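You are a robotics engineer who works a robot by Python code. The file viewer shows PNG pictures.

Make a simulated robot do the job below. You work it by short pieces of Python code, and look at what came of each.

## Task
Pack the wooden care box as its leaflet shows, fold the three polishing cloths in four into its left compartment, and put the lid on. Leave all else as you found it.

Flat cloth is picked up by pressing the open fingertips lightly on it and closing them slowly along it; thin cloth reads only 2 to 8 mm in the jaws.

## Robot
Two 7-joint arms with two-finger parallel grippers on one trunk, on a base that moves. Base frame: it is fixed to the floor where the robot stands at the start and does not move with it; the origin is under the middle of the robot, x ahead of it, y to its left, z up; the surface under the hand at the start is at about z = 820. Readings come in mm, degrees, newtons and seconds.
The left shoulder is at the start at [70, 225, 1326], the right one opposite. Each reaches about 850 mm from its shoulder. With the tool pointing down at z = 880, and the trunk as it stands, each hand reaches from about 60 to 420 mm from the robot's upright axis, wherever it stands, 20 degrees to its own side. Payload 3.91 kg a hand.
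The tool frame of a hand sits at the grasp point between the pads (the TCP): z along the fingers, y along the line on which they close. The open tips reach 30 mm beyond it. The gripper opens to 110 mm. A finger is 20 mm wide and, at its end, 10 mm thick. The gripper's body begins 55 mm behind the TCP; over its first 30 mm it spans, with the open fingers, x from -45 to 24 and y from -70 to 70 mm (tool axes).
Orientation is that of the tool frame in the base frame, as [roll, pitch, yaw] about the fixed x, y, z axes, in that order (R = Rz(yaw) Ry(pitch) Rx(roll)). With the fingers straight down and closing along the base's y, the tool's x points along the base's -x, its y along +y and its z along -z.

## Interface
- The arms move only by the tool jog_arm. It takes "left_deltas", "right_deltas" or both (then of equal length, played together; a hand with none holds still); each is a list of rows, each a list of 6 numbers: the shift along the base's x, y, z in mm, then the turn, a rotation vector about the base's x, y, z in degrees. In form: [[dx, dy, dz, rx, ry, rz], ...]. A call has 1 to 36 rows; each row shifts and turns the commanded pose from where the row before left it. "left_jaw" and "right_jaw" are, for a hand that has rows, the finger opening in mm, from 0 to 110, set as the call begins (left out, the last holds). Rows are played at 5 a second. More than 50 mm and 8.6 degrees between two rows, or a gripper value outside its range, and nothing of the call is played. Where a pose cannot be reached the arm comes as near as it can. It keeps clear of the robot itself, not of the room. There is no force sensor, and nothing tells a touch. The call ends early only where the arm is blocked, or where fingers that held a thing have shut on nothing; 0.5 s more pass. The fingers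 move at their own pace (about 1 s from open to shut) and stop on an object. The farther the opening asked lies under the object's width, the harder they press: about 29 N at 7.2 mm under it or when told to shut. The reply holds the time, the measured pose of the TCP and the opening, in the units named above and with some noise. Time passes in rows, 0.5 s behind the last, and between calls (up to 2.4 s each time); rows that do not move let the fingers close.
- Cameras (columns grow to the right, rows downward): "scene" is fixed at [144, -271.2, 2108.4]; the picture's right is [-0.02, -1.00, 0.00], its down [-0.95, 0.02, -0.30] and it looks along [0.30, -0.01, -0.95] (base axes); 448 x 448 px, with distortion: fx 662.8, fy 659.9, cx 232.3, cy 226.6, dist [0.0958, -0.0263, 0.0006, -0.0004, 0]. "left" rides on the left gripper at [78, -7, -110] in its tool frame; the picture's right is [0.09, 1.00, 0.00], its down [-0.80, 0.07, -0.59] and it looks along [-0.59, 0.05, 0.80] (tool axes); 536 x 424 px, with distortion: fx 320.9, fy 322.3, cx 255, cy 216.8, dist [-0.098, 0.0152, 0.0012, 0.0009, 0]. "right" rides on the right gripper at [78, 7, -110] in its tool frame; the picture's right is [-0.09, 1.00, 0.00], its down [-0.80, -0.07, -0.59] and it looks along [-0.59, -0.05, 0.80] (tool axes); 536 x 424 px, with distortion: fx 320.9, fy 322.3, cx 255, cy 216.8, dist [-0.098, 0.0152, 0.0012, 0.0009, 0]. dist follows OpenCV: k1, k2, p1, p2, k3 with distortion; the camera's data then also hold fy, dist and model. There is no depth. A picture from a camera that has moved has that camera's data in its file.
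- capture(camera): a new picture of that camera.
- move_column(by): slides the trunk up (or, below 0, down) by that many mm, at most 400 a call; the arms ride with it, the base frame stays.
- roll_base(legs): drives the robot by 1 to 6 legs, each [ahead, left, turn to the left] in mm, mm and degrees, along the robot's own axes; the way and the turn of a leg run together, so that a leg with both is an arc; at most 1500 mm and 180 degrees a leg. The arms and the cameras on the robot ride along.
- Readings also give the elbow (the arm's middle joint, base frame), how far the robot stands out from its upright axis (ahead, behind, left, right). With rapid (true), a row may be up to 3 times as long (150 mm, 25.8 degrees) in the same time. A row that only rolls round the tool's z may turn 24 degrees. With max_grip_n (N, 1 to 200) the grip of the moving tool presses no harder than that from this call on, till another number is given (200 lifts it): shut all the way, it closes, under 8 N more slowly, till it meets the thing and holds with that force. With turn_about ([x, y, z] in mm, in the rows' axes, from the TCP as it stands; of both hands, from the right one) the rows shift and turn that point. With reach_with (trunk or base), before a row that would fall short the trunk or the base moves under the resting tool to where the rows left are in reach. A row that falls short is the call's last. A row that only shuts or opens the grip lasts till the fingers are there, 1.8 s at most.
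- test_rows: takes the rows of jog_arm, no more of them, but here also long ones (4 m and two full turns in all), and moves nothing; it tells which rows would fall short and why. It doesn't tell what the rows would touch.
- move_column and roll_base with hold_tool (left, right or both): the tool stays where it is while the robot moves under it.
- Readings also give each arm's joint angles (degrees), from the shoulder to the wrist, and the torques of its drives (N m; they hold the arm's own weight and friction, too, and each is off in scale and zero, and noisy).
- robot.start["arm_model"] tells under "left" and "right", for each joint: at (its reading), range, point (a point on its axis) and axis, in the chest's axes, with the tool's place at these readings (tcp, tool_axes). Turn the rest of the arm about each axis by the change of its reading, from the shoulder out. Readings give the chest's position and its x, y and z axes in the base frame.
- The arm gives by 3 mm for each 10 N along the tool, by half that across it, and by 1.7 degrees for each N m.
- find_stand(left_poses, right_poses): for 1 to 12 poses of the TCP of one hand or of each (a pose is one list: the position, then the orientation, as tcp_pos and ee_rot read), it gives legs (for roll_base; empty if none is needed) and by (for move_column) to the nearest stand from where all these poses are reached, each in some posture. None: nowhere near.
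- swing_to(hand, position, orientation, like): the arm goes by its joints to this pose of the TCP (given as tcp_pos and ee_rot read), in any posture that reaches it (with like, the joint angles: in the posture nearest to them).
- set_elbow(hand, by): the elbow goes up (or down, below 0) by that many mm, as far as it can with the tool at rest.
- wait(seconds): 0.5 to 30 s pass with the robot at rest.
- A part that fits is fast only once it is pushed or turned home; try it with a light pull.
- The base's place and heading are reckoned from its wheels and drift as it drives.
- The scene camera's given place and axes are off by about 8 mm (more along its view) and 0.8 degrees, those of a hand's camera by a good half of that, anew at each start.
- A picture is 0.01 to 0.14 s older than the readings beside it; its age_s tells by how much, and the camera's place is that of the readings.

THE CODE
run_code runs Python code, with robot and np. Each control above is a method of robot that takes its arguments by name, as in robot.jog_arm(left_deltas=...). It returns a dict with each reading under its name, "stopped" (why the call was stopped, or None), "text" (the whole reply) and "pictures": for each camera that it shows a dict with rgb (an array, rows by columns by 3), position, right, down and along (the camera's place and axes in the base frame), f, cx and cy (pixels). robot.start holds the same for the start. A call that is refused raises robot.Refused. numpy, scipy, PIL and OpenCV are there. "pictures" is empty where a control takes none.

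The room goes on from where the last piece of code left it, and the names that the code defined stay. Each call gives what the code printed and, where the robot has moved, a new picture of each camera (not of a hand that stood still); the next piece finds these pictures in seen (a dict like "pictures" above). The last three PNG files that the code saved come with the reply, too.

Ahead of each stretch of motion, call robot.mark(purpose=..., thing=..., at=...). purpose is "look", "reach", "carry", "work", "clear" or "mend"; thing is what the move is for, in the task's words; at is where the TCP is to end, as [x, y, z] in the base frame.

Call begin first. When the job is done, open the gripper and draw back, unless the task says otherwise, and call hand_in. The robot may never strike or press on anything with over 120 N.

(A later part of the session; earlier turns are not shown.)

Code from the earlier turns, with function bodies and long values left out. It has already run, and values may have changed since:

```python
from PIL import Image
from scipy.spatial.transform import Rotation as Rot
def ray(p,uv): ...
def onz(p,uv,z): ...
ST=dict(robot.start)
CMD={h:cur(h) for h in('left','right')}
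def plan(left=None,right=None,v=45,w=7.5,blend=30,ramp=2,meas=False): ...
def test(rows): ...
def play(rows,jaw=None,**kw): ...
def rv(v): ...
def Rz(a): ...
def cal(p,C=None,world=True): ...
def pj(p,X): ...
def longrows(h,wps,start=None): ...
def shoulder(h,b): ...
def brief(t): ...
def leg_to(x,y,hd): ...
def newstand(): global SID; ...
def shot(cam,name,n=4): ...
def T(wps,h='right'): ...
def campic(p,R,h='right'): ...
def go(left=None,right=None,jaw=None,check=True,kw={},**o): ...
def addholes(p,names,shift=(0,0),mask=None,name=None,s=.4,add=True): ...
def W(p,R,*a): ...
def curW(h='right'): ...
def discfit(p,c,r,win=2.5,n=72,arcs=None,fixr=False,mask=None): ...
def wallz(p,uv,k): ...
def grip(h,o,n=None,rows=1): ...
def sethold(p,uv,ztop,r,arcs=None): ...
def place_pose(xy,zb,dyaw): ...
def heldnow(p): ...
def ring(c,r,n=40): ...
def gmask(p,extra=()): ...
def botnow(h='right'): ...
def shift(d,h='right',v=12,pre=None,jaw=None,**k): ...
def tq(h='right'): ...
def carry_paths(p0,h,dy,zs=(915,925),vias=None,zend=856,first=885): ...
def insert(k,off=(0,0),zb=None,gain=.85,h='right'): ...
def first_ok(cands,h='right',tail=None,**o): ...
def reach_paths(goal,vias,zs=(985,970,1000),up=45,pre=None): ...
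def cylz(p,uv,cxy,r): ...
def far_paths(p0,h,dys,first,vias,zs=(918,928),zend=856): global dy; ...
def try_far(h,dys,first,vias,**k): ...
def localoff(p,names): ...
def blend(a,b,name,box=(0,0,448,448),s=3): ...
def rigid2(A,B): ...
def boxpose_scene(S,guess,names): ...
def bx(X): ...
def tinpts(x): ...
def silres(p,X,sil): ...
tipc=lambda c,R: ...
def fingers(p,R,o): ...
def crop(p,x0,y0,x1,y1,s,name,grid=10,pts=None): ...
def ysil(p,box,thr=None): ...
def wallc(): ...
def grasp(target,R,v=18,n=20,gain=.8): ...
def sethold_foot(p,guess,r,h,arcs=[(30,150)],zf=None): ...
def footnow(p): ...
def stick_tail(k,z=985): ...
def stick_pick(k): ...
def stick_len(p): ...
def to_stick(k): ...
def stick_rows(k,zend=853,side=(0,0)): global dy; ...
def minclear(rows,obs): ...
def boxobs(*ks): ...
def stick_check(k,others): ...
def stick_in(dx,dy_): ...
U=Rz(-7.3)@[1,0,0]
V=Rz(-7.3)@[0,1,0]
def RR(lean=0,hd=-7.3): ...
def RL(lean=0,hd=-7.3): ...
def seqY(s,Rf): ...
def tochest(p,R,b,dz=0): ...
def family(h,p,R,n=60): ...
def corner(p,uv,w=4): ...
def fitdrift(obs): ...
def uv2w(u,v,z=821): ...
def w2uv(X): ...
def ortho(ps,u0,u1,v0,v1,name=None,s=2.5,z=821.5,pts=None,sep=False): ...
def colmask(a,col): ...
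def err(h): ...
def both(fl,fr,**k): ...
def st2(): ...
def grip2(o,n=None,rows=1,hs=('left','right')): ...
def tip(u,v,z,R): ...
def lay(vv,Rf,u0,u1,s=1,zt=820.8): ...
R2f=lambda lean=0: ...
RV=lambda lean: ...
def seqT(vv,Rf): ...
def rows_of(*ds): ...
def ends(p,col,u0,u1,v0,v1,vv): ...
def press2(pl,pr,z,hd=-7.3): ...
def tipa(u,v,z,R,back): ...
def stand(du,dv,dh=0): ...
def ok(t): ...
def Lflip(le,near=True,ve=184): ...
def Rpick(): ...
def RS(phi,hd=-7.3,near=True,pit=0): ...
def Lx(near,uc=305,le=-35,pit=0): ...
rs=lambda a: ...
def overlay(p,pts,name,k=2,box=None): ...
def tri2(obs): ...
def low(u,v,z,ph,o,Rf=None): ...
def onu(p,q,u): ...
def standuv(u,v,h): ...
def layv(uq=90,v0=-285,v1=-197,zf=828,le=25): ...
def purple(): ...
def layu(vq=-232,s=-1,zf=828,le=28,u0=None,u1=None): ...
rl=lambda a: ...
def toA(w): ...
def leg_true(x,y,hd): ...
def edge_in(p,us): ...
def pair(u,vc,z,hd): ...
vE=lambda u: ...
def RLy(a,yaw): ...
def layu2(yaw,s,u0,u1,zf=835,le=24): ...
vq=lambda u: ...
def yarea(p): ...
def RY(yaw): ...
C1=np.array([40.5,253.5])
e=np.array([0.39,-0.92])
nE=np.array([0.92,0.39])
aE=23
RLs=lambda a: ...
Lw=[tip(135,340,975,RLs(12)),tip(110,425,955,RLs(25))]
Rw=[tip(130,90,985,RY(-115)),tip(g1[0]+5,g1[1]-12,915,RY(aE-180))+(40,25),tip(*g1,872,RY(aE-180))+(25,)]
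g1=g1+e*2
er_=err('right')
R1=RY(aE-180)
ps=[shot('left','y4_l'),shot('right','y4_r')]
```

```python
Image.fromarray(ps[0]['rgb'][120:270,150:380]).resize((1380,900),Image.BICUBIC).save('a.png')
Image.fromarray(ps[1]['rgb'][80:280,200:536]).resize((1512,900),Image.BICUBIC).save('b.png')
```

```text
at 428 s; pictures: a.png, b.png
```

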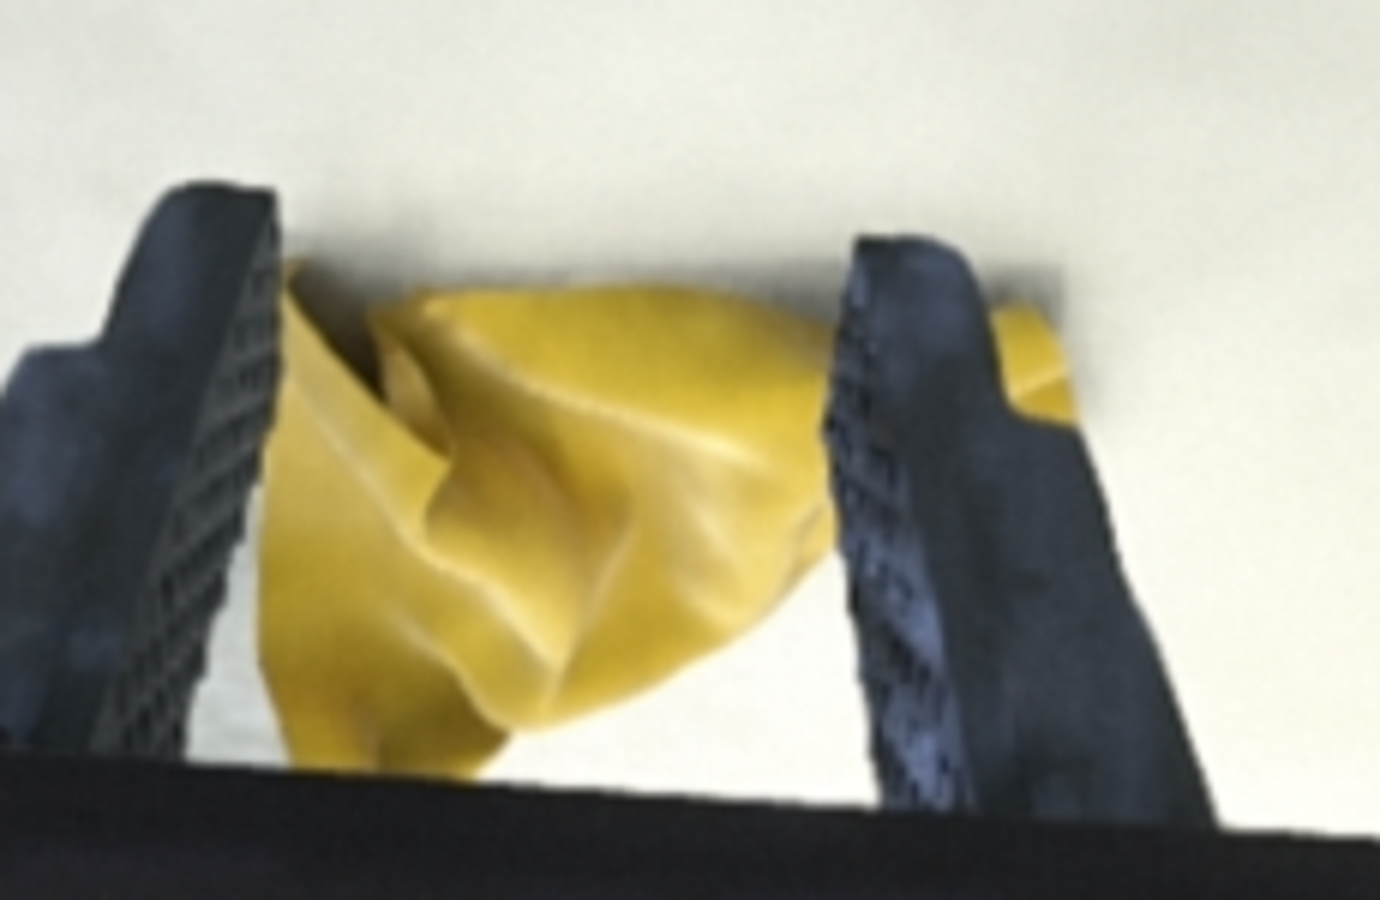

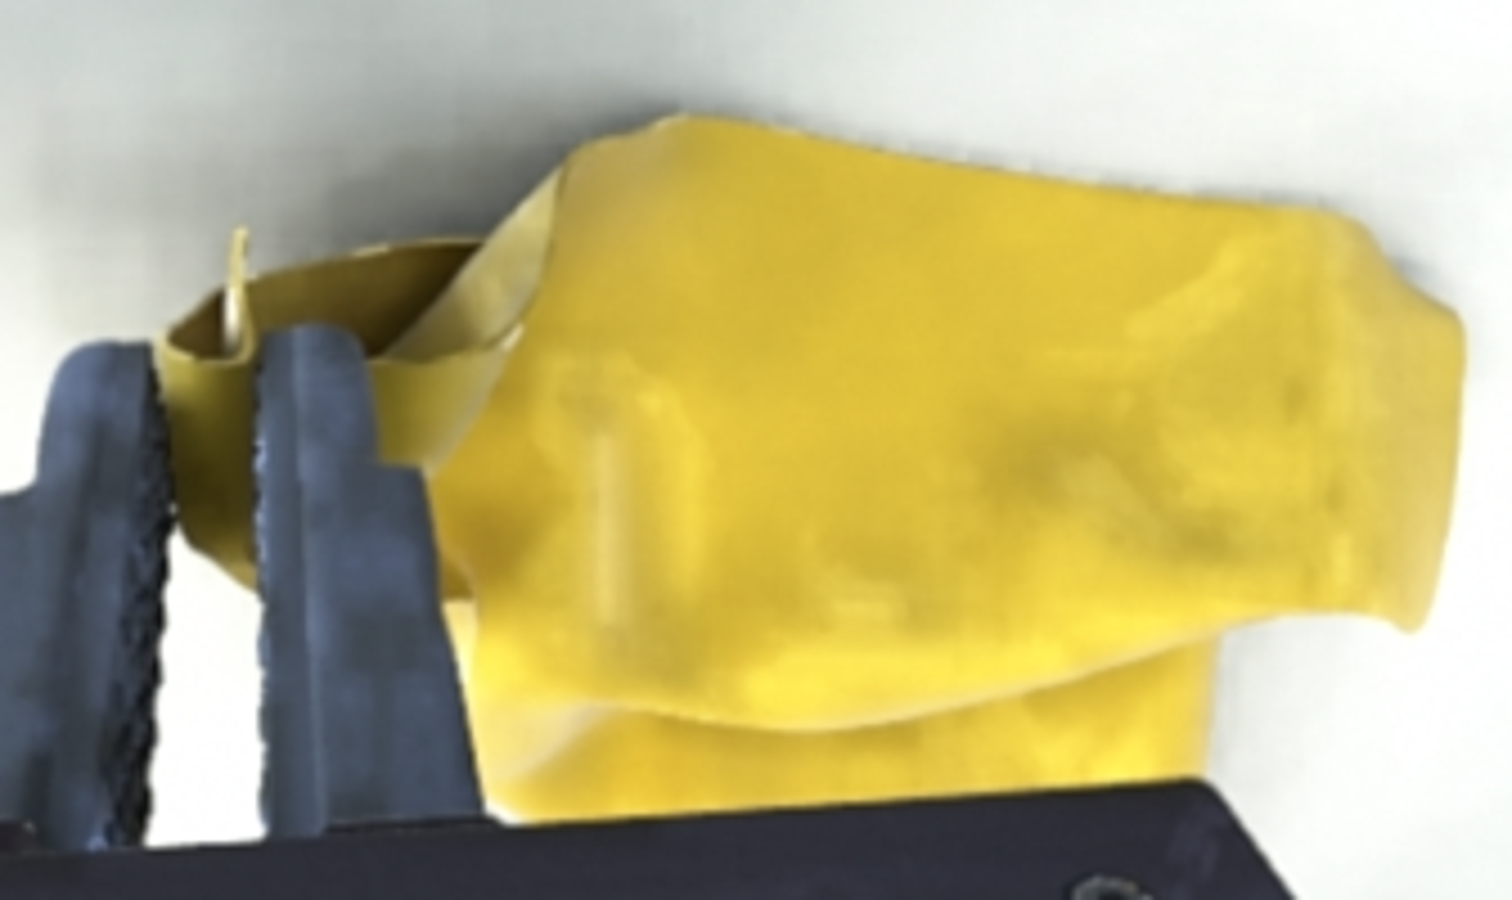

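```python
Rw=[tip(85,100,950,RY(-175)),tip(130,120,1060,RY(-180))]
Lw=[tip(130,400,1010,RLs(48))]
print(test(plan(Lw,Rw,v=22)))
both(Lw,Rw,v=22,jaw={'left':70})
st2()
ps=[shot('scene','y5_s'),shot('left','y5_l'),shot('right','y5_r')]
Image.fromarray(np.hstack([ps[1]['rgb'][:300],ps[2]['rgb'][:300]])).resize((1608,450),Image.BICUBIC).save('a.png')
```

```text
right hand would fall short: row 6, 7, 8, 9, 10, 12 (row 6: joint 5, 7 at its end (1 is at the shoulder); short by 8.0 mm and 1.0 degrees; another posture of the arm reaches the last pose; with reach_with the robot looks for a place from which the rows are in reach)
right hand would fall short: row 6, 7, 8, 9, 10, 12 (row 6: joint 5, 7 at its end (1 is at the shoulder); short by 8.0 mm and 1.0 degrees; another posture of the arm reaches the last pose; with reach_with the robot looks for a place from which the rows are in reach)
Traceback (most recent call last):
  File "code185", line 4, in <module>
    both(Lw,Rw,v=22,jaw={'left':70})
    ~~~~^^^^^^^^^^^^^^^^^^^^^^^^^^^^
  File "code92", line 3, in both
    def both(fl,fr,**k): return go(left=fl,right=fr,**k)
                                ~~^^^^^^^^^^^^^^^^^^^^^^
  File "code19", line 6, in go
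    if 'every row' not in t: print(t);raise RuntimeError('not in reach')
                                      ^^^^^^^^^^^^^^^^^^^^^^^^^^^^^^^^^^
RuntimeError: not in reach
at 428 s; pictures: scene
```

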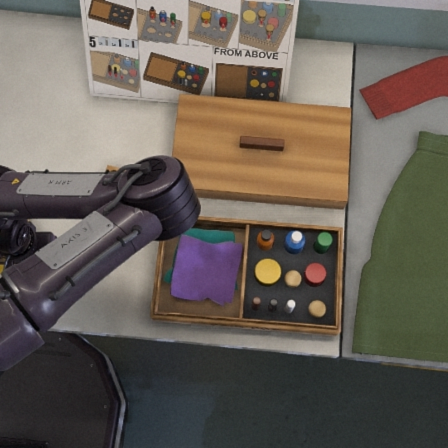

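```python
Rw=[tip(90,100,950,RY(-155)),tip(150,125,1060,RY(-125))]
Lw=[tip(150,400,1010,RLs(48))]
both(Lw,Rw,v=22,jaw={'left':70})
st2()
ps=[shot('scene','y5_s'),shot('left','y5_l'),shot('right','y5_r')]
Image.fromarray(np.hstack([ps[1]['rgb'][:300],ps[2]['rgb'][:300]])).resize((1608,450),Image.BICUBIC).save('a.png')
```

```text
left uv [149.8 421.3] z 1030.6 err [-0.3 -1.   0.5] open 69.5 tq [8.68, -0.77, 7.17, 1.73, 0.94, 0.54]
right uv [149.5 125.6] z 1089.8 err [-0.4  0.6 -0.2] open 10.3 tq [13.42, -0.45, 6.07, -2.25, -0.23, 0.16]
at 433 s; pictures: scene, right, left, a.png
```

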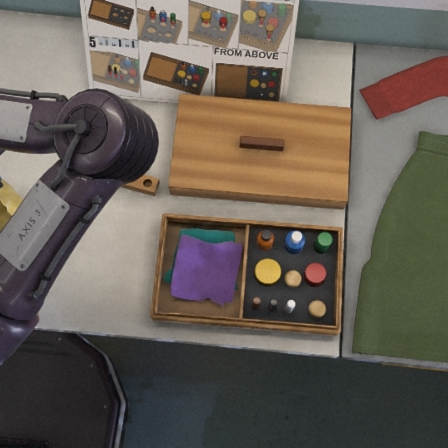

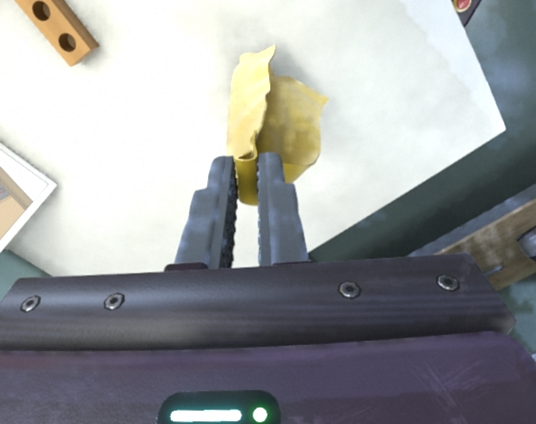

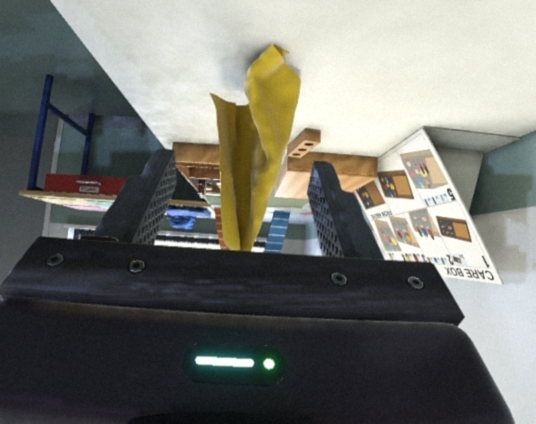

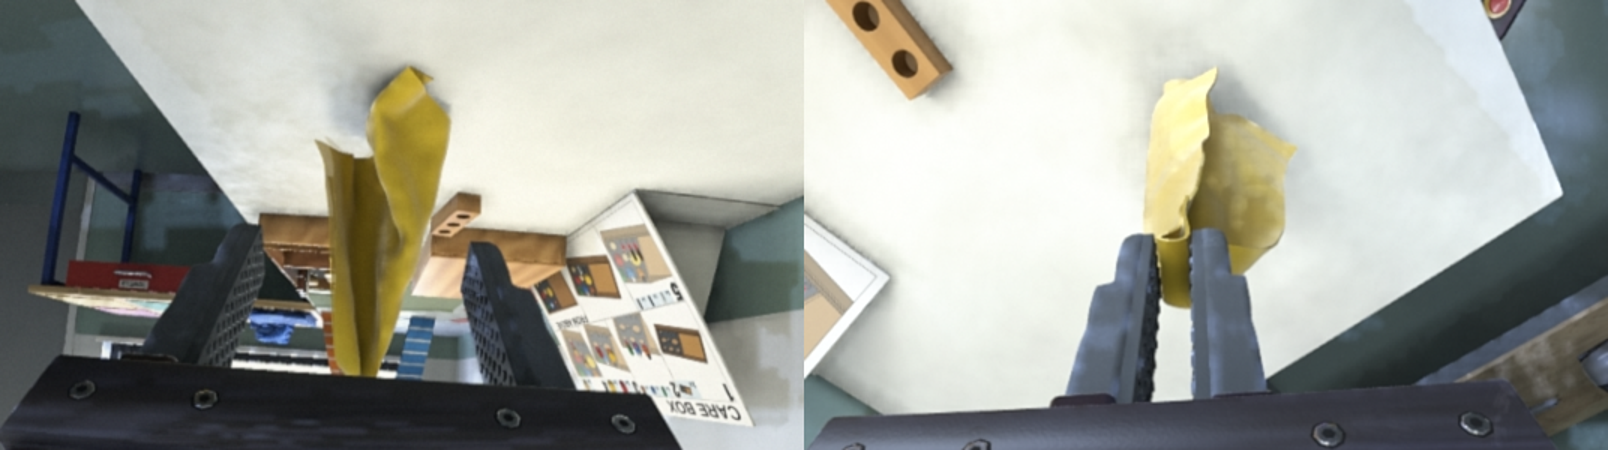

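```python
pl,pr=ps[1],ps[2]
Image.fromarray(pl['rgb'][30:260,190:320][::-1,::-1]).resize((650,1150),Image.BICUBIC).save('a.png')
Image.fromarray(pr['rgb'][30:220,210:340]).resize((780,1140),Image.BICUBIC).save('b.png')
for nm,a,b in (('A-A',(210.5,93.5),(275,44.5)),('A-B',(210.5,93.5),(328,98)),('tip-B',(288,52),(328,98)),('tip2-B',(274,44),(328,98))):
    print(nm,tri2([(pl,a),(pr,b)]))
```

```text
A-A (array([108. , 122.2, 832.6]), array([ 9.2,  1. ,  5.5, -3.3]))
A-B (array([102.4, 190.8, 866.1]), array([-0.5, -0. , -0.4,  0.2]))
tip-B (array([148.1, 209.1, 807.6]), array([-37. ,  -7.2, -31.8,  21.1]))
tip2-B (array([139.5, 211. , 801.8]), array([-29.7,  -5.1, -25.9,  16.5]))
at 433 s; pictures: a.png, b.png
```

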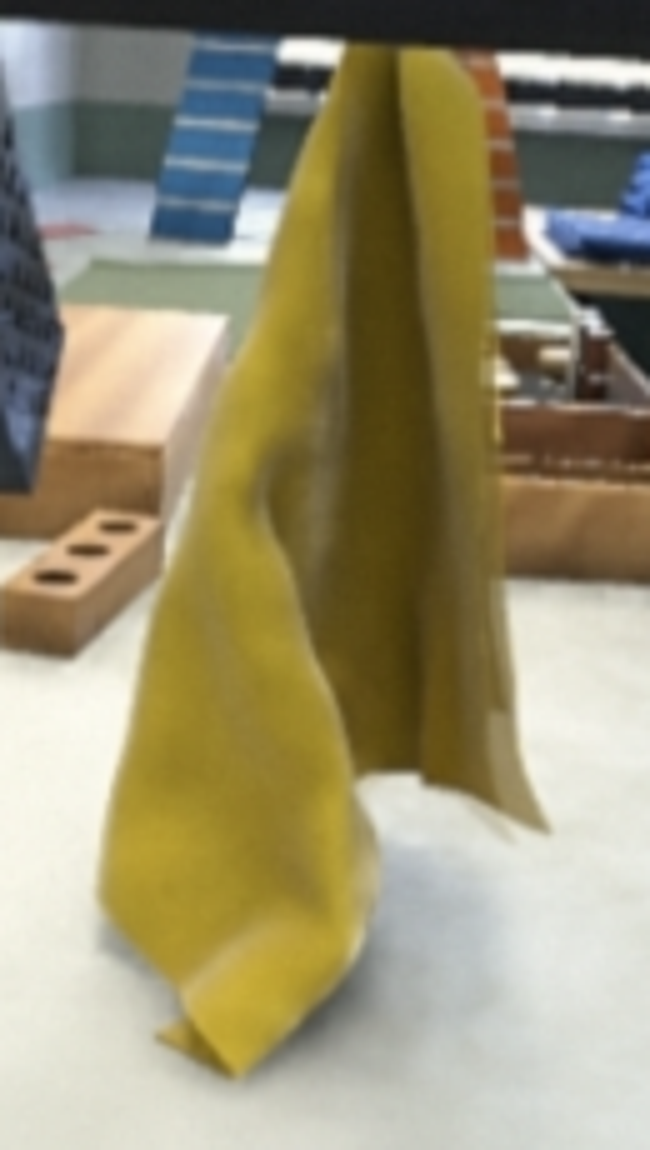

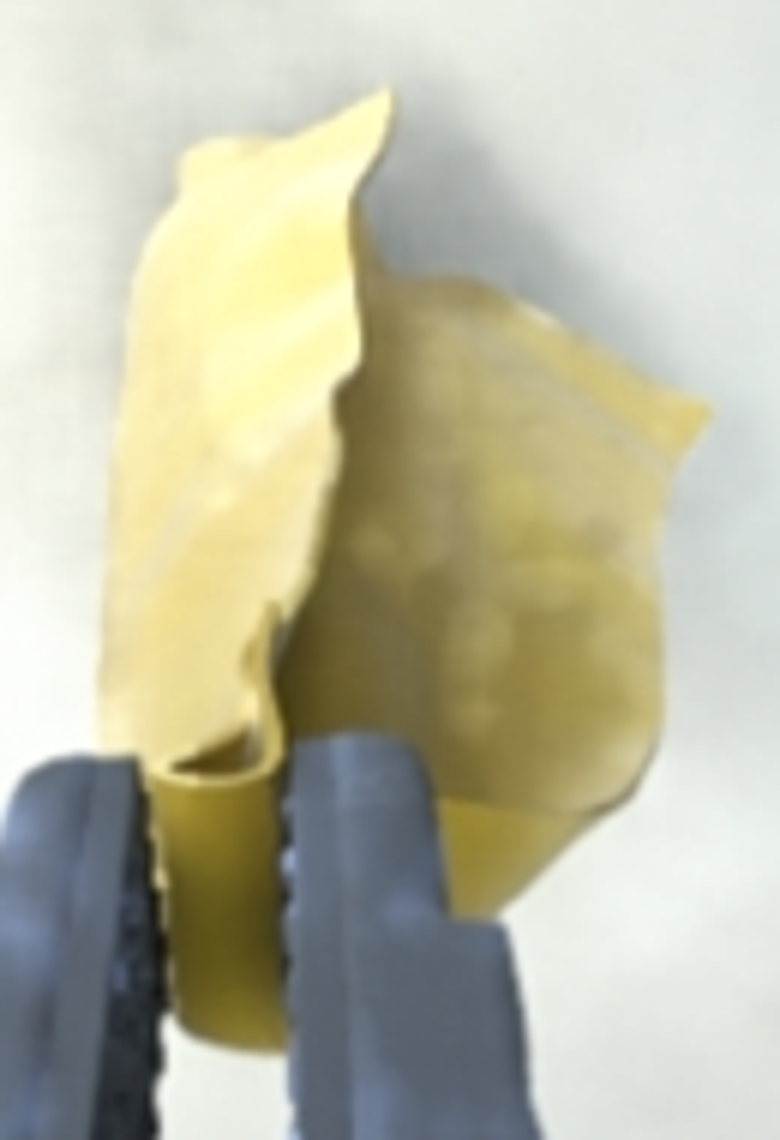

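```python
def dens(pl_,n=40):
    pl_=np.array(pl_,float);return np.concatenate([np.linspace(a,b,n) for a,b in zip(pl_[:-1],pl_[1:])])
def match(pa,qs,pb,poly):
    ca,cb=cal(pa),cal(pb);P_=dens(poly);out=[]
    for q in qs:
        d=ray(ca,q)[0];o_=np.array(ca['position']);ts=np.arange(150,600,.5);X=o_+ts[:,None]*d;px=pj(cb,X)
        D=np.linalg.norm(px[:,None]-P_[None],axis=2).min(1);i=D.argmin();out.append(np.round(np.r_[w2uv(X[i]),X[i][2],D[i]],1).tolist())
    return out
fl_=lambda x,y:(320-x/5,260-y/5)
fr_=lambda x,y:(210+x/6,30+y/6)
bot_r=[fr_(712,408),fr_(640,378),fr_(540,315),fr_(470,278),fr_(390,278)]
side_r=[fr_(712,408),fr_(668,490),fr_(662,600),fr_(662,730),fr_(630,795),fr_(595,815),fr_(500,915)]
print('bottom',match(pl,[fl_(550,832),fl_(510,812),fl_(470,795),fl_(425,780),fl_(390,772)],pr,bot_r))
print('side',match(pl,[fl_(532,790),fl_(520,750),fl_(515,680),fl_(503,550),fl_(495,400),fl_(490,200)],pr,side_r))
print('A',tri2([(pl,fl_(515,840)),(pr,fr_(390,88))]))
print('C3',[np.round(w2uv(onz(cal(pl),fl_(*q),822))).tolist() for q in ((158,1038),(238,1078),(100,900))])
```

```text
bottom [[102.4, 189.8, 865.7, 0.1], [111.0, 173.6, 862.4, 0.2], [120.1, 152.9, 856.4, 0.0], [132.1, 141.6, 854.4, 0.2], [141.9, 140.8, 855.5, 9.9]]
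side [[107.8, 190.5, 876.7, 0.2], [111.5, 189.2, 886.2, 0.1], [113.8, 185.0, 902.3, 0.2], [119.3, 182.4, 934.2, 0.1], [123.9, 178.1, 970.2, 0.3], [128.2, 164.4, 1017.6, 0.1]]
A (array([111.1, 122.2, 829.4]), array([ 5. ,  0.6,  3. , -1.8]))
C3 [[192.0, 222.0], [172.0, 235.0], [217.0, 164.0]]
at 433 s; pictures: none, as the robot has not moved
```

```python
RG=Rz(16)@RLs(60);Tg=(118,165,874)
robot.mark(purpose='mend',thing='yellow polishing cloth: take the neighbouring corner',at=np.round(uv2w(*Tg)-30*RG[:,2]).tolist())
go(left=[tipa(*Tg,RG,120)+(35,40),tipa(*Tg,RG,48)+(22,)],jaw={'left':32})
st2()
ps=[shot('left','y6_l'),shot('right','y6_r')]
Tw=uv2w(*Tg)
pts=[([Tw+RG@[x,y,z] for x in (-10,10) for y in (-16,16) for z in (0,-15,-30)],(255,0,0)),([uv2w(102.4,190.8,866.1)],(0,0,255))]
overlay(ps[0],pts,'a.png',4,(130,0,370,260));overlay(ps[1],pts,'b.png',4,(200,0,440,230))
```

```text
left uv [ 99.2 227.7] z 913.9 err [-0.5 -2.2  0.9] open 31.5 tq [9.42, 2.82, 5.14, 5.97, 1.07, 0.67]
right uv [149.9 124.8] z 1090.3 err [-0.1 -0.2  0.3] open 10.3 tq [12.8, 0.11, 5.76, -1.99, -0.11, 0.08]
at 436 s; pictures: scene, left, a.png, b.png
```

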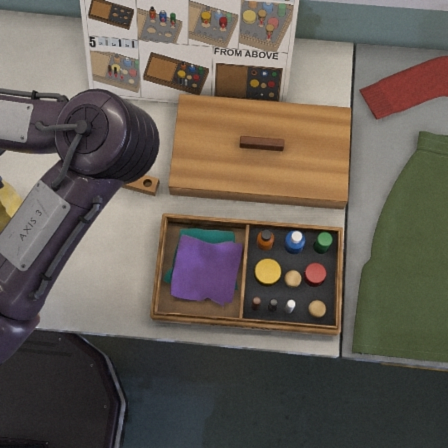

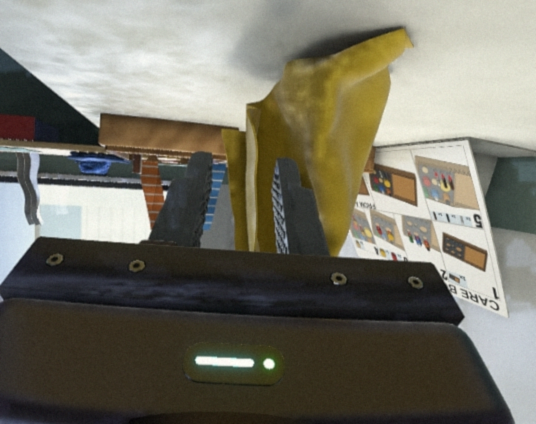

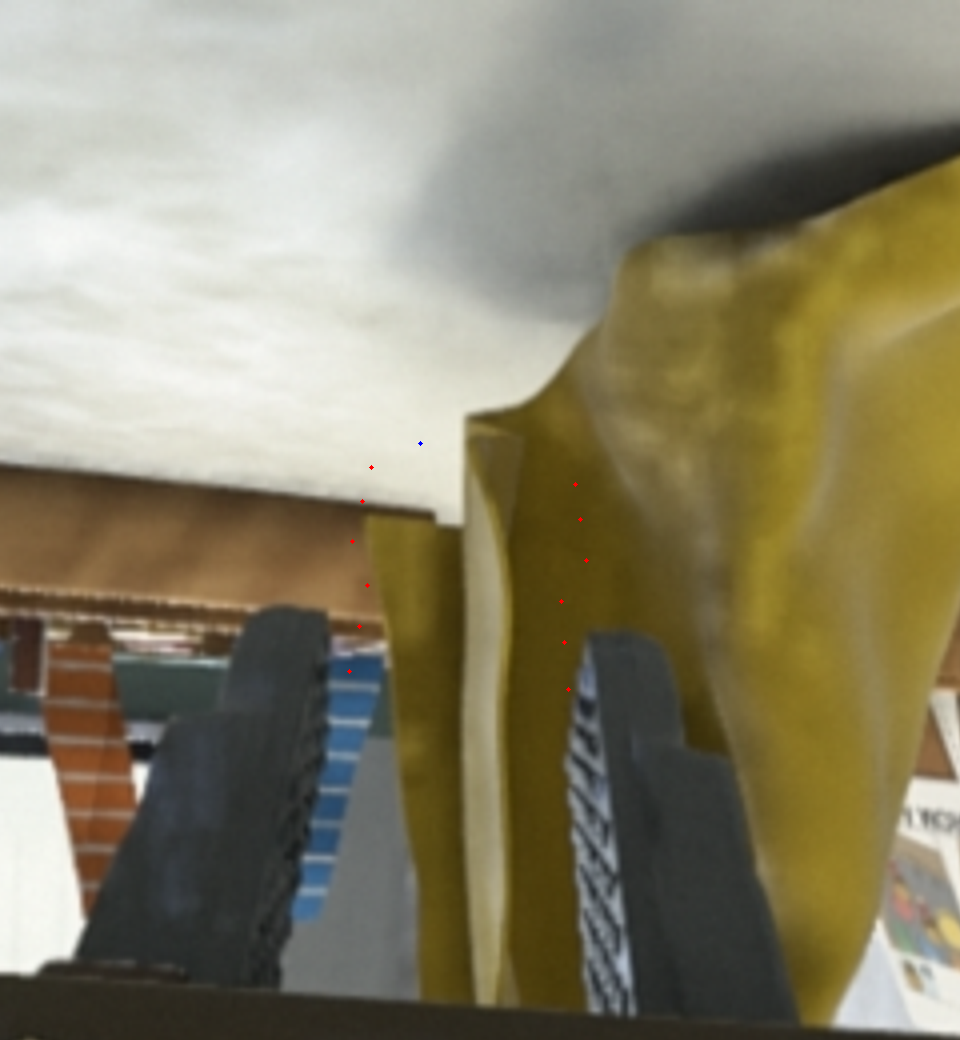

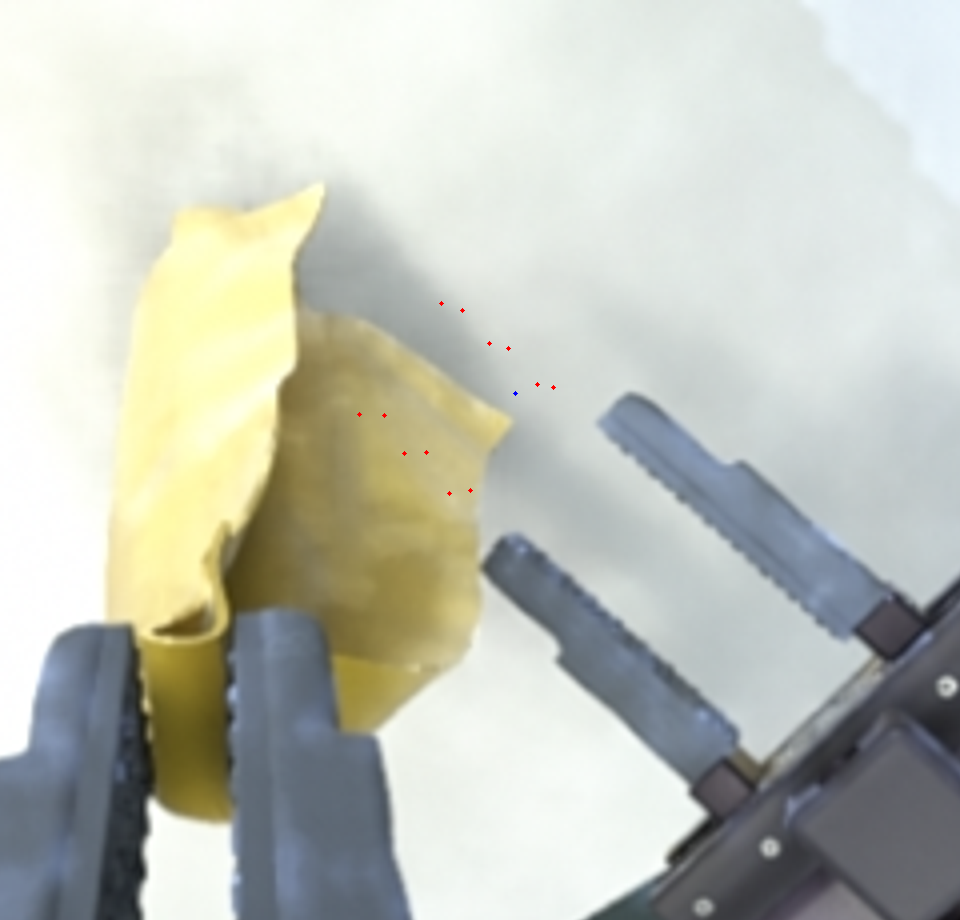

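```python
go(left=[tip(121,168,873,RG)+(14,)],ramp=1)
grip('left',0,15);print(ST['left_opening'])
if ST['left_opening']>5: grip('left',0,15);print(ST['left_opening'])
ps=[shot('left','y7_l'),shot('right','y7_r')]
Image.fromarray(np.hstack([ps[0]['rgb'][:260,130:400],ps[1]['rgb'][:260,170:440]])).resize((1620,780),Image.BICUBIC).save('a.png');st2()
```

```text
1.8
left uv [113.8 191.3] z 888.2 err [-0.3 -1.6  0.2] open 1.8 tq [9.39, 0.82, 6.03, 5.16, 1.32, 0.56]
right uv [150.1 124.9] z 1089.7 err [ 0.1 -0.2 -0.3] open 10.3 tq [12.94, -0.33, 5.77, -1.89, -0.12, 0.09]
at 441 s; pictures: scene, left, a.png
```

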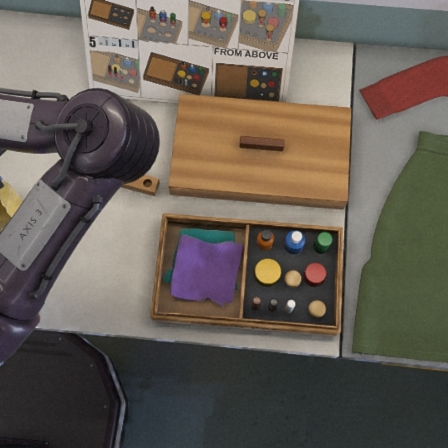

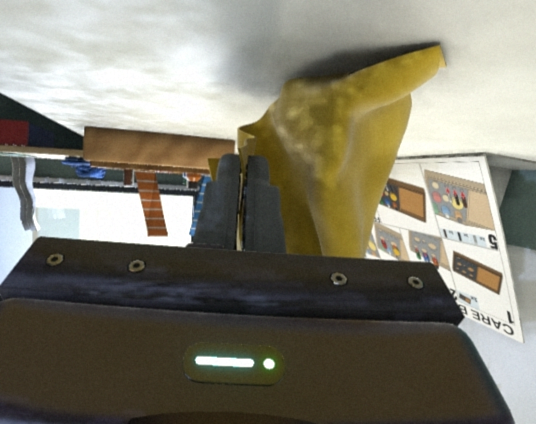

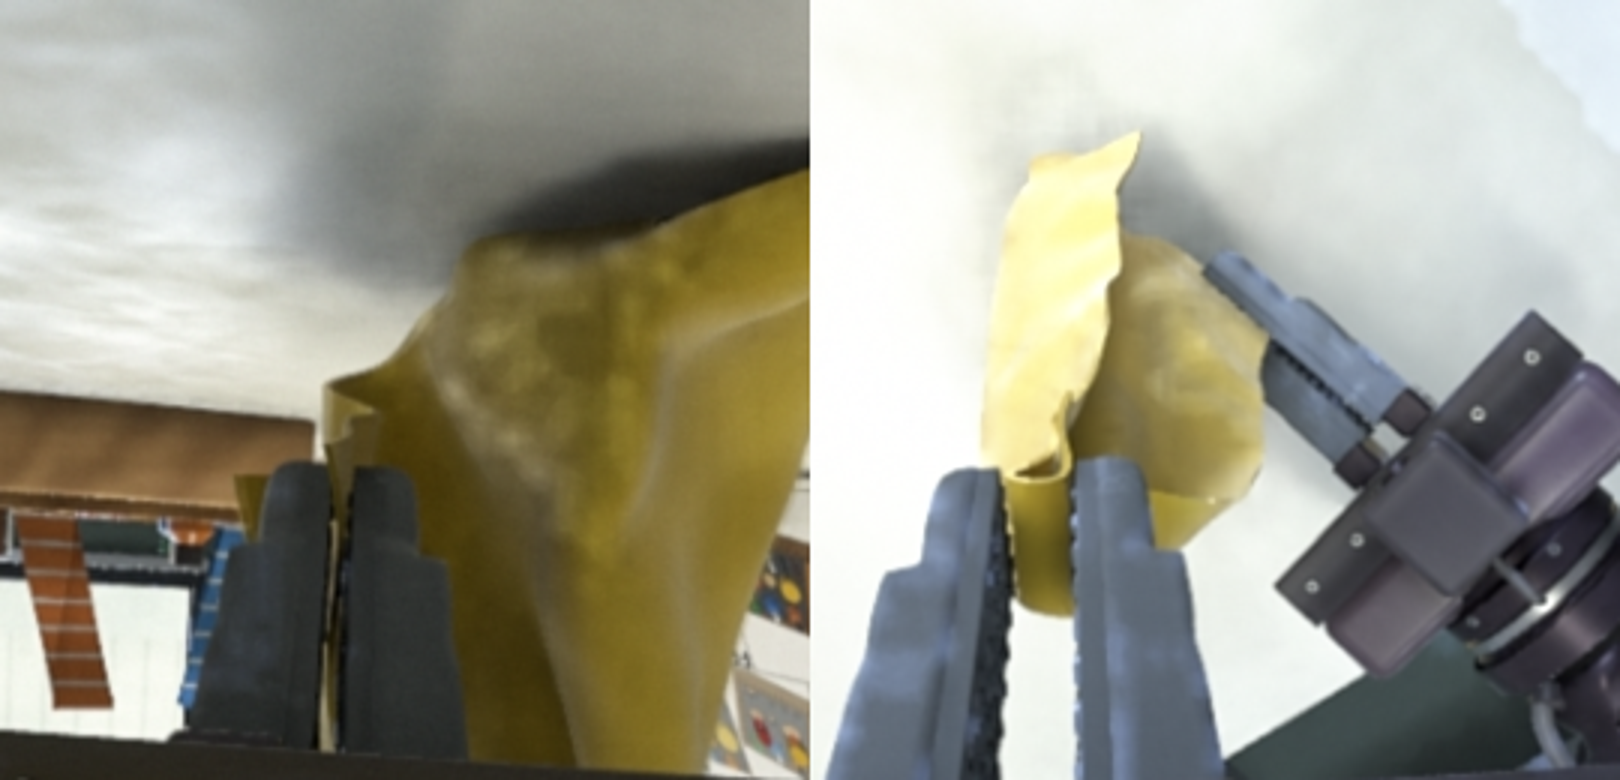

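```python
robot.mark(purpose='mend',thing='yellow polishing cloth: open it between both hands',at=np.round(uv2w(200,250,1105)).tolist())
Rw=[tip(160,130,1063,RY(-115)),tip(180,140,1070,RY(-100)),tip(200,150,1075,RR(0))]
Lw=[tip(150,258,930,Rz(8)@RLs(45)),tip(175,316,1005,Rz(3)@RLs(22)),tip(200,349,1075,RL(0))]
rows=plan(Lw,Rw,v=22,w=6)
def tips_of(h,rows):
    p,R=CMD[h];o=[]
    for d in rows[h]:
        p=p+d[:3];R=Rot.from_rotvec(np.radians(d[3:])).as_matrix()@R;o.append(p+R[:,2]*30)
    return np.array(o)
dd=np.linalg.norm(tips_of('left',rows)-tips_of('right',rows),axis=1);print(np.round(dd));t=test(rows);print(t)
assert ok(t) and dd.max()<202
play(rows);st2()
ps=[shot('scene','y8_s'),shot('left','y8_l'),shot('right','y8_r')]
Image.fromarray(np.hstack([ps[1]['rgb'][:280,120:400],ps[2]['rgb'][:280,120:400]])).resize((1680,840),Image.BICUBIC).save('a.png')
```

```text
[192. 188. 184. 182. 182. 182. 182. 181. 181. 183. 186. 188. 190. 194. 197. 199.]
every row is in reach
left uv [200.3 347.8] z 1105.5 err [ 0.2 -1.2  0.5] open 2.1 tq [13.61, 0.67, 7.19, -2.24, -0.03, 0.02]
right uv [200.4 150.2] z 1104.6 err [ 0.4  0.1 -0.4] open 10.6 tq [14.47, -0.01, 6.17, -2.67, -0.2, 0.09]
at 446 s; pictures: scene, right, left, a.png
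```

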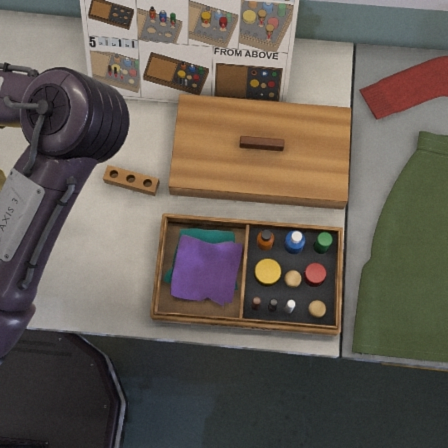

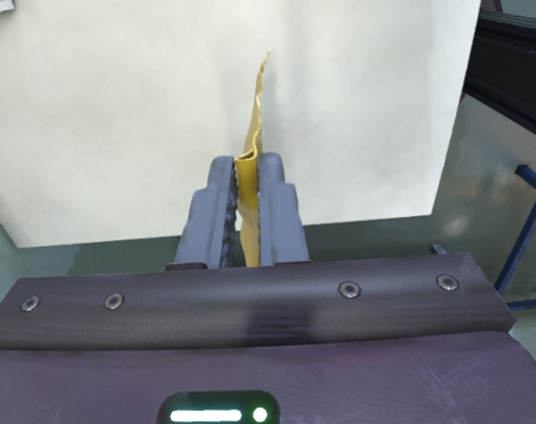

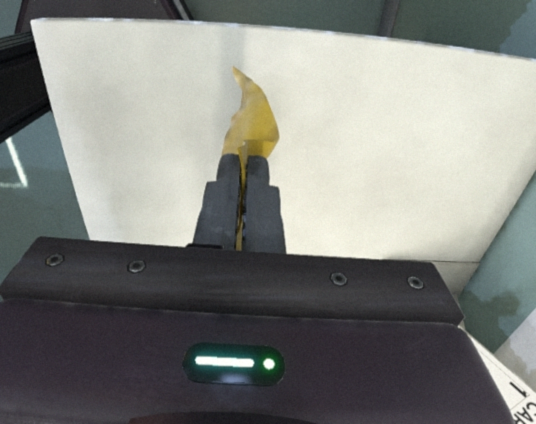

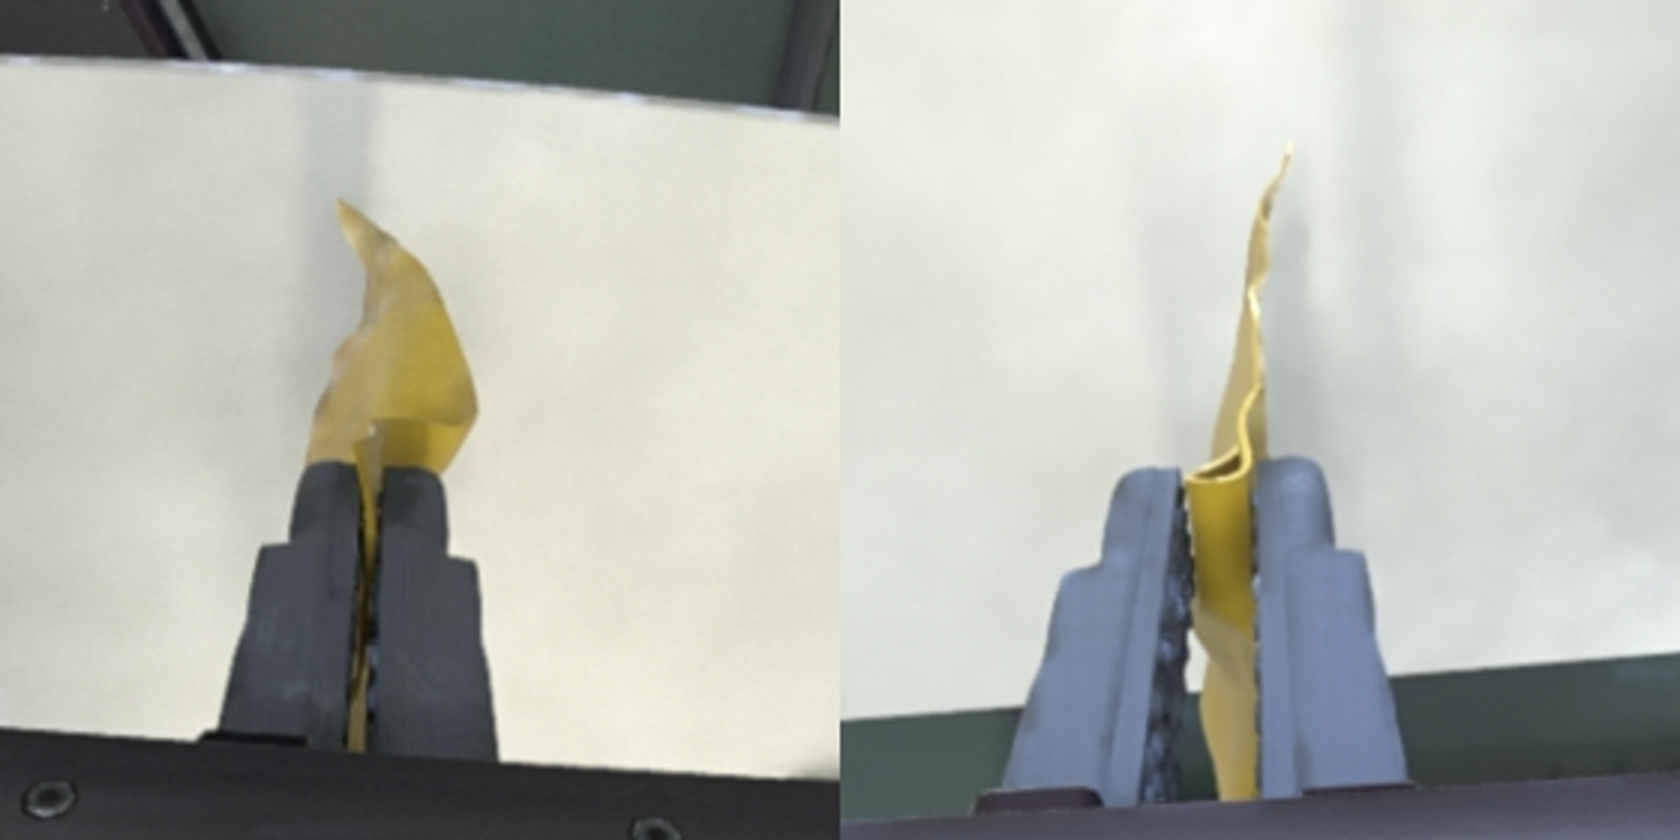

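```python
for z in (835,852,870): print('L',z,np.round(w2uv(onz(cal(ps[1]),(233,66),z))),'R',z+20,np.round(w2uv(onz(cal(ps[2]),(270,47.5),z+20))))
for nm,h,p,qs in (('L','left',ps[1],[(238.5,146),(246,140),(279,137)]),('R','right',ps[2],[(253,151),(259,130)])):
    print(nm,[onu(p,q,200).tolist() for q in qs])
def lf(uf,vl,dz=22,sep=199):
    zl=821+223
    Lw=[tip(uf+8,vl,zl+12,RL(0)),tip(uf-2,vl,zl-2,RL(0)),tip(uf-70,vl,zl-62,RL(-4)),tip(uf-138,vl,821+100,RL(0))]
    Rw=[tip(uf+8,vl-sep,zl+12-dz,RR(0)),tip(uf-2,vl-sep,zl-2-dz,RR(0)),tip(uf-70,vl-sep,zl-62-dz,RR(-4)),tip(uf-138,vl-sep,821+100-dz,RR(0))]
    return Lw,Rw
Lw,Rw=lf(330,398,sep=198);print(test(plan(Lw,Rw,v=22)))
```

```text
L 835 [180. 352.] R 855 [180. 129.]
L 852 [181. 355.] R 872 [180. 127.]
L 870 [182. 359.] R 890 [181. 124.]
L [[436.7, 1242.5], [405.4, 1169.9], [427.6, 1221.9]]
R [[172.8, 1003.8], [261.4, 745.1]]
every row is in reach
at 446 s; pictures: scene
```

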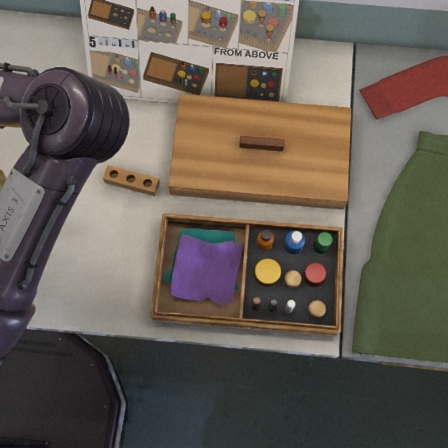

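```python
robot.mark(purpose='work',thing='yellow polishing cloth: first fold',at=np.round(uv2w(300,295,870)).tolist())
both([tip(335,396,1075,RL(0))],[tip(335,396-210,1057,RR(0))],v=22)
st2()
ps=[shot('scene','y9_s'),shot('left','y9_l'),shot('right','y9_r')]
Image.fromarray(np.hstack([ps[1]['rgb'][:280,120:400],ps[2]['rgb'][:280,120:400]])).resize((1680,840),Image.BICUBIC).save('a.png')
```

```text
left uv [335.1 394.8] z 1105.2 err [-0.  -1.2  0.2] open 2.1 tq [17.69, 0.58, 6.59, -2.87, -0.16, -0.07]
right uv [335.4 186.3] z 1086.3 err [ 0.4  0.2 -0.7] open 10.6 tq [18.8, 2.24, 5.17, -3.52, -0.23, -0.1]
at 450 s; pictures: scene, right, left, a.png
```

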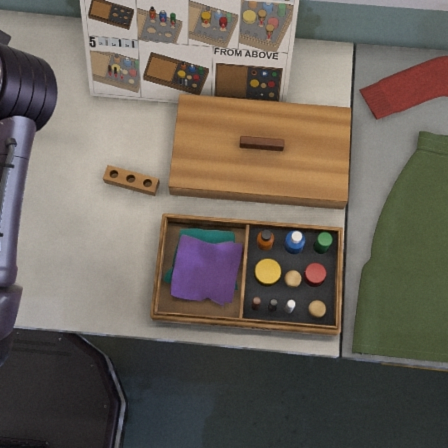

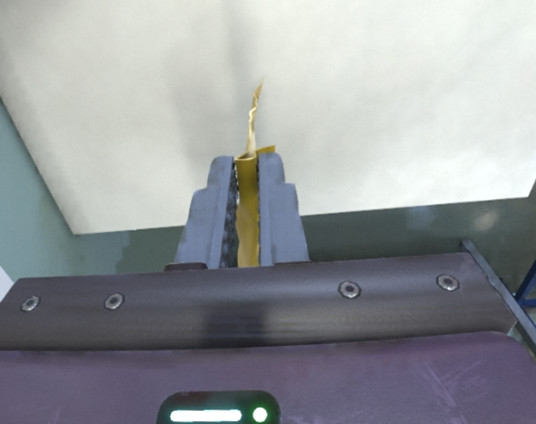

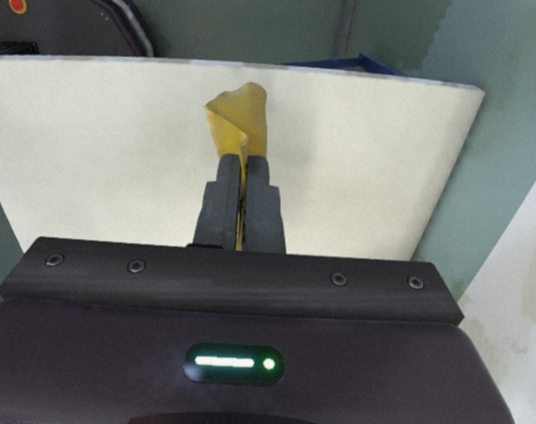

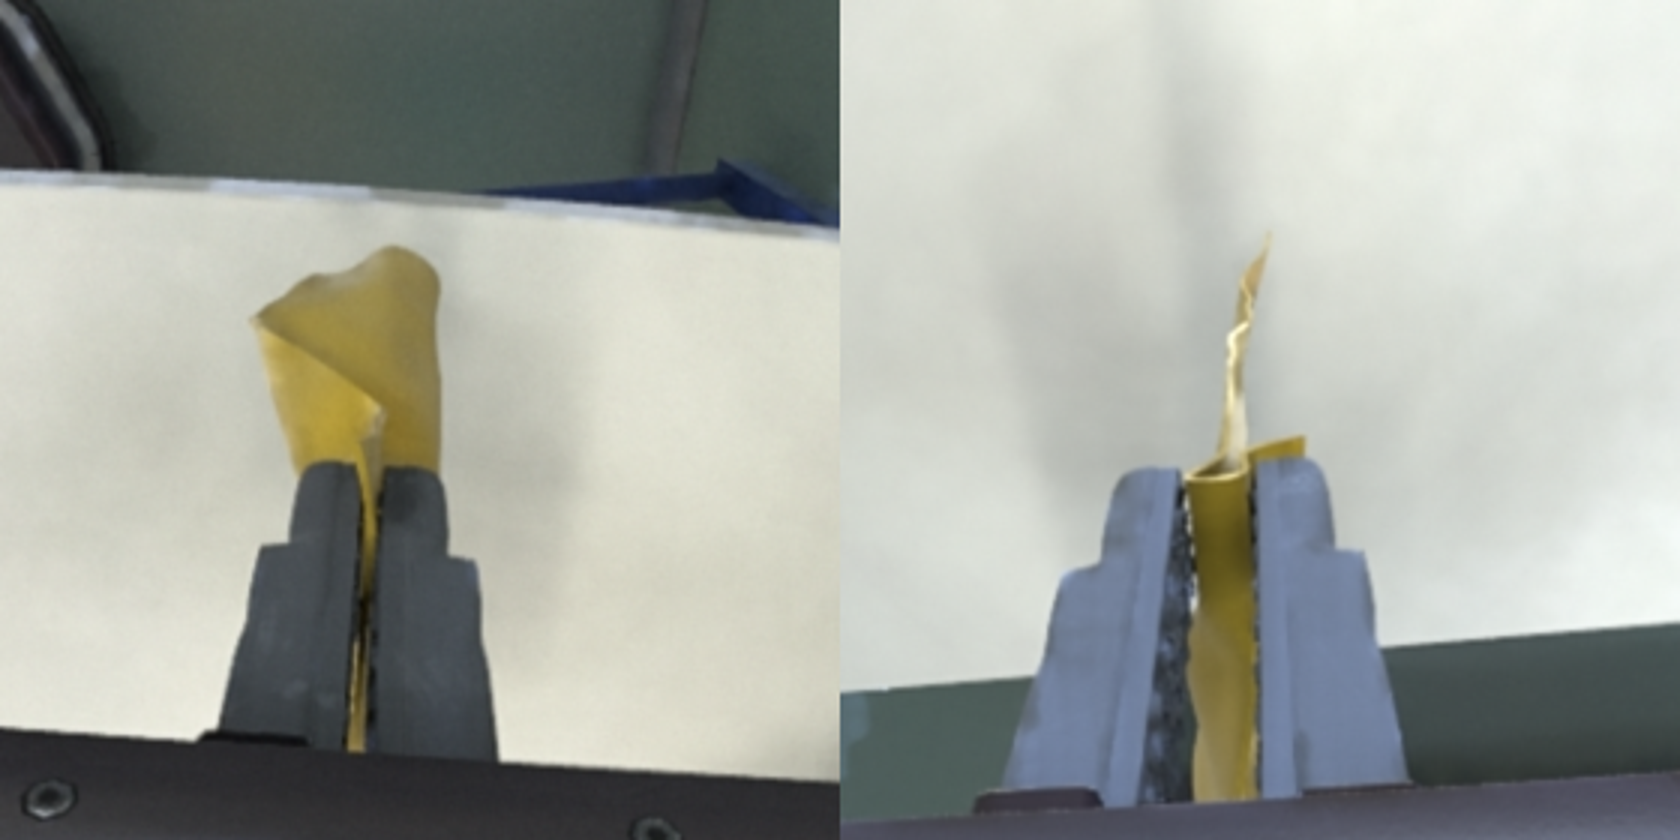

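```python
def RLq(lean,side=-20): return rv(V*lean)@RLs(side)
for sd in (-25,-20,-15):
    Lw=[tip(190,396,1060,RLq(0,sd))];Rw=[tip(190,186,1048,RR(0))]
    L2=Lw+[tip(200,396,1040,RLq(0,sd)),tip(330,396,921,RLq(0,sd)),tip(217,396,838,RLq(-28,sd))];R2=Rw+[tip(200,186,1025,RR(0)),tip(330,186,900,RR(0)),tip(235,186,838,RR(-28))]
    t=robot.test_rows(left_deltas=longrows('left',L2),right_deltas=longrows('right',R2))['text'];print(sd,t[:150])
    if ok(t): break
both(Lw,Rw,v=20,w=5)
st2()
ps=[shot('scene','y10_s'),shot('left','y10_l'),shot('right','y10_r')]
Image.fromarray(np.hstack([ps[1]['rgb'][:280,120:400],ps[2]['rgb'][:280,120:400]])).resize((1680,840),Image.BICUBIC).save('a.png')
```

```text
-25 left hand would fall short: row 3 (row 3: the arm would meet the other arm; short by 11.0 mm and 0.0 degrees; another posture of the arm reaches the l
-20 every row is in reach
left uv [190.  384.3] z 1088.7 err [-0.2 -1.4  0.5] open 2.1 tq [13.93, 1.8, 5.27, -2.75, -0.77, 0.11]
right uv [189.8 186.6] z 1077.8 err [-0.2  0.6 -0.2] open 10.6 tq [14.08, 0.4, 6.21, -2.19, -0.18, 0.05]
at 455 s; pictures: scene, right, left, a.png
```

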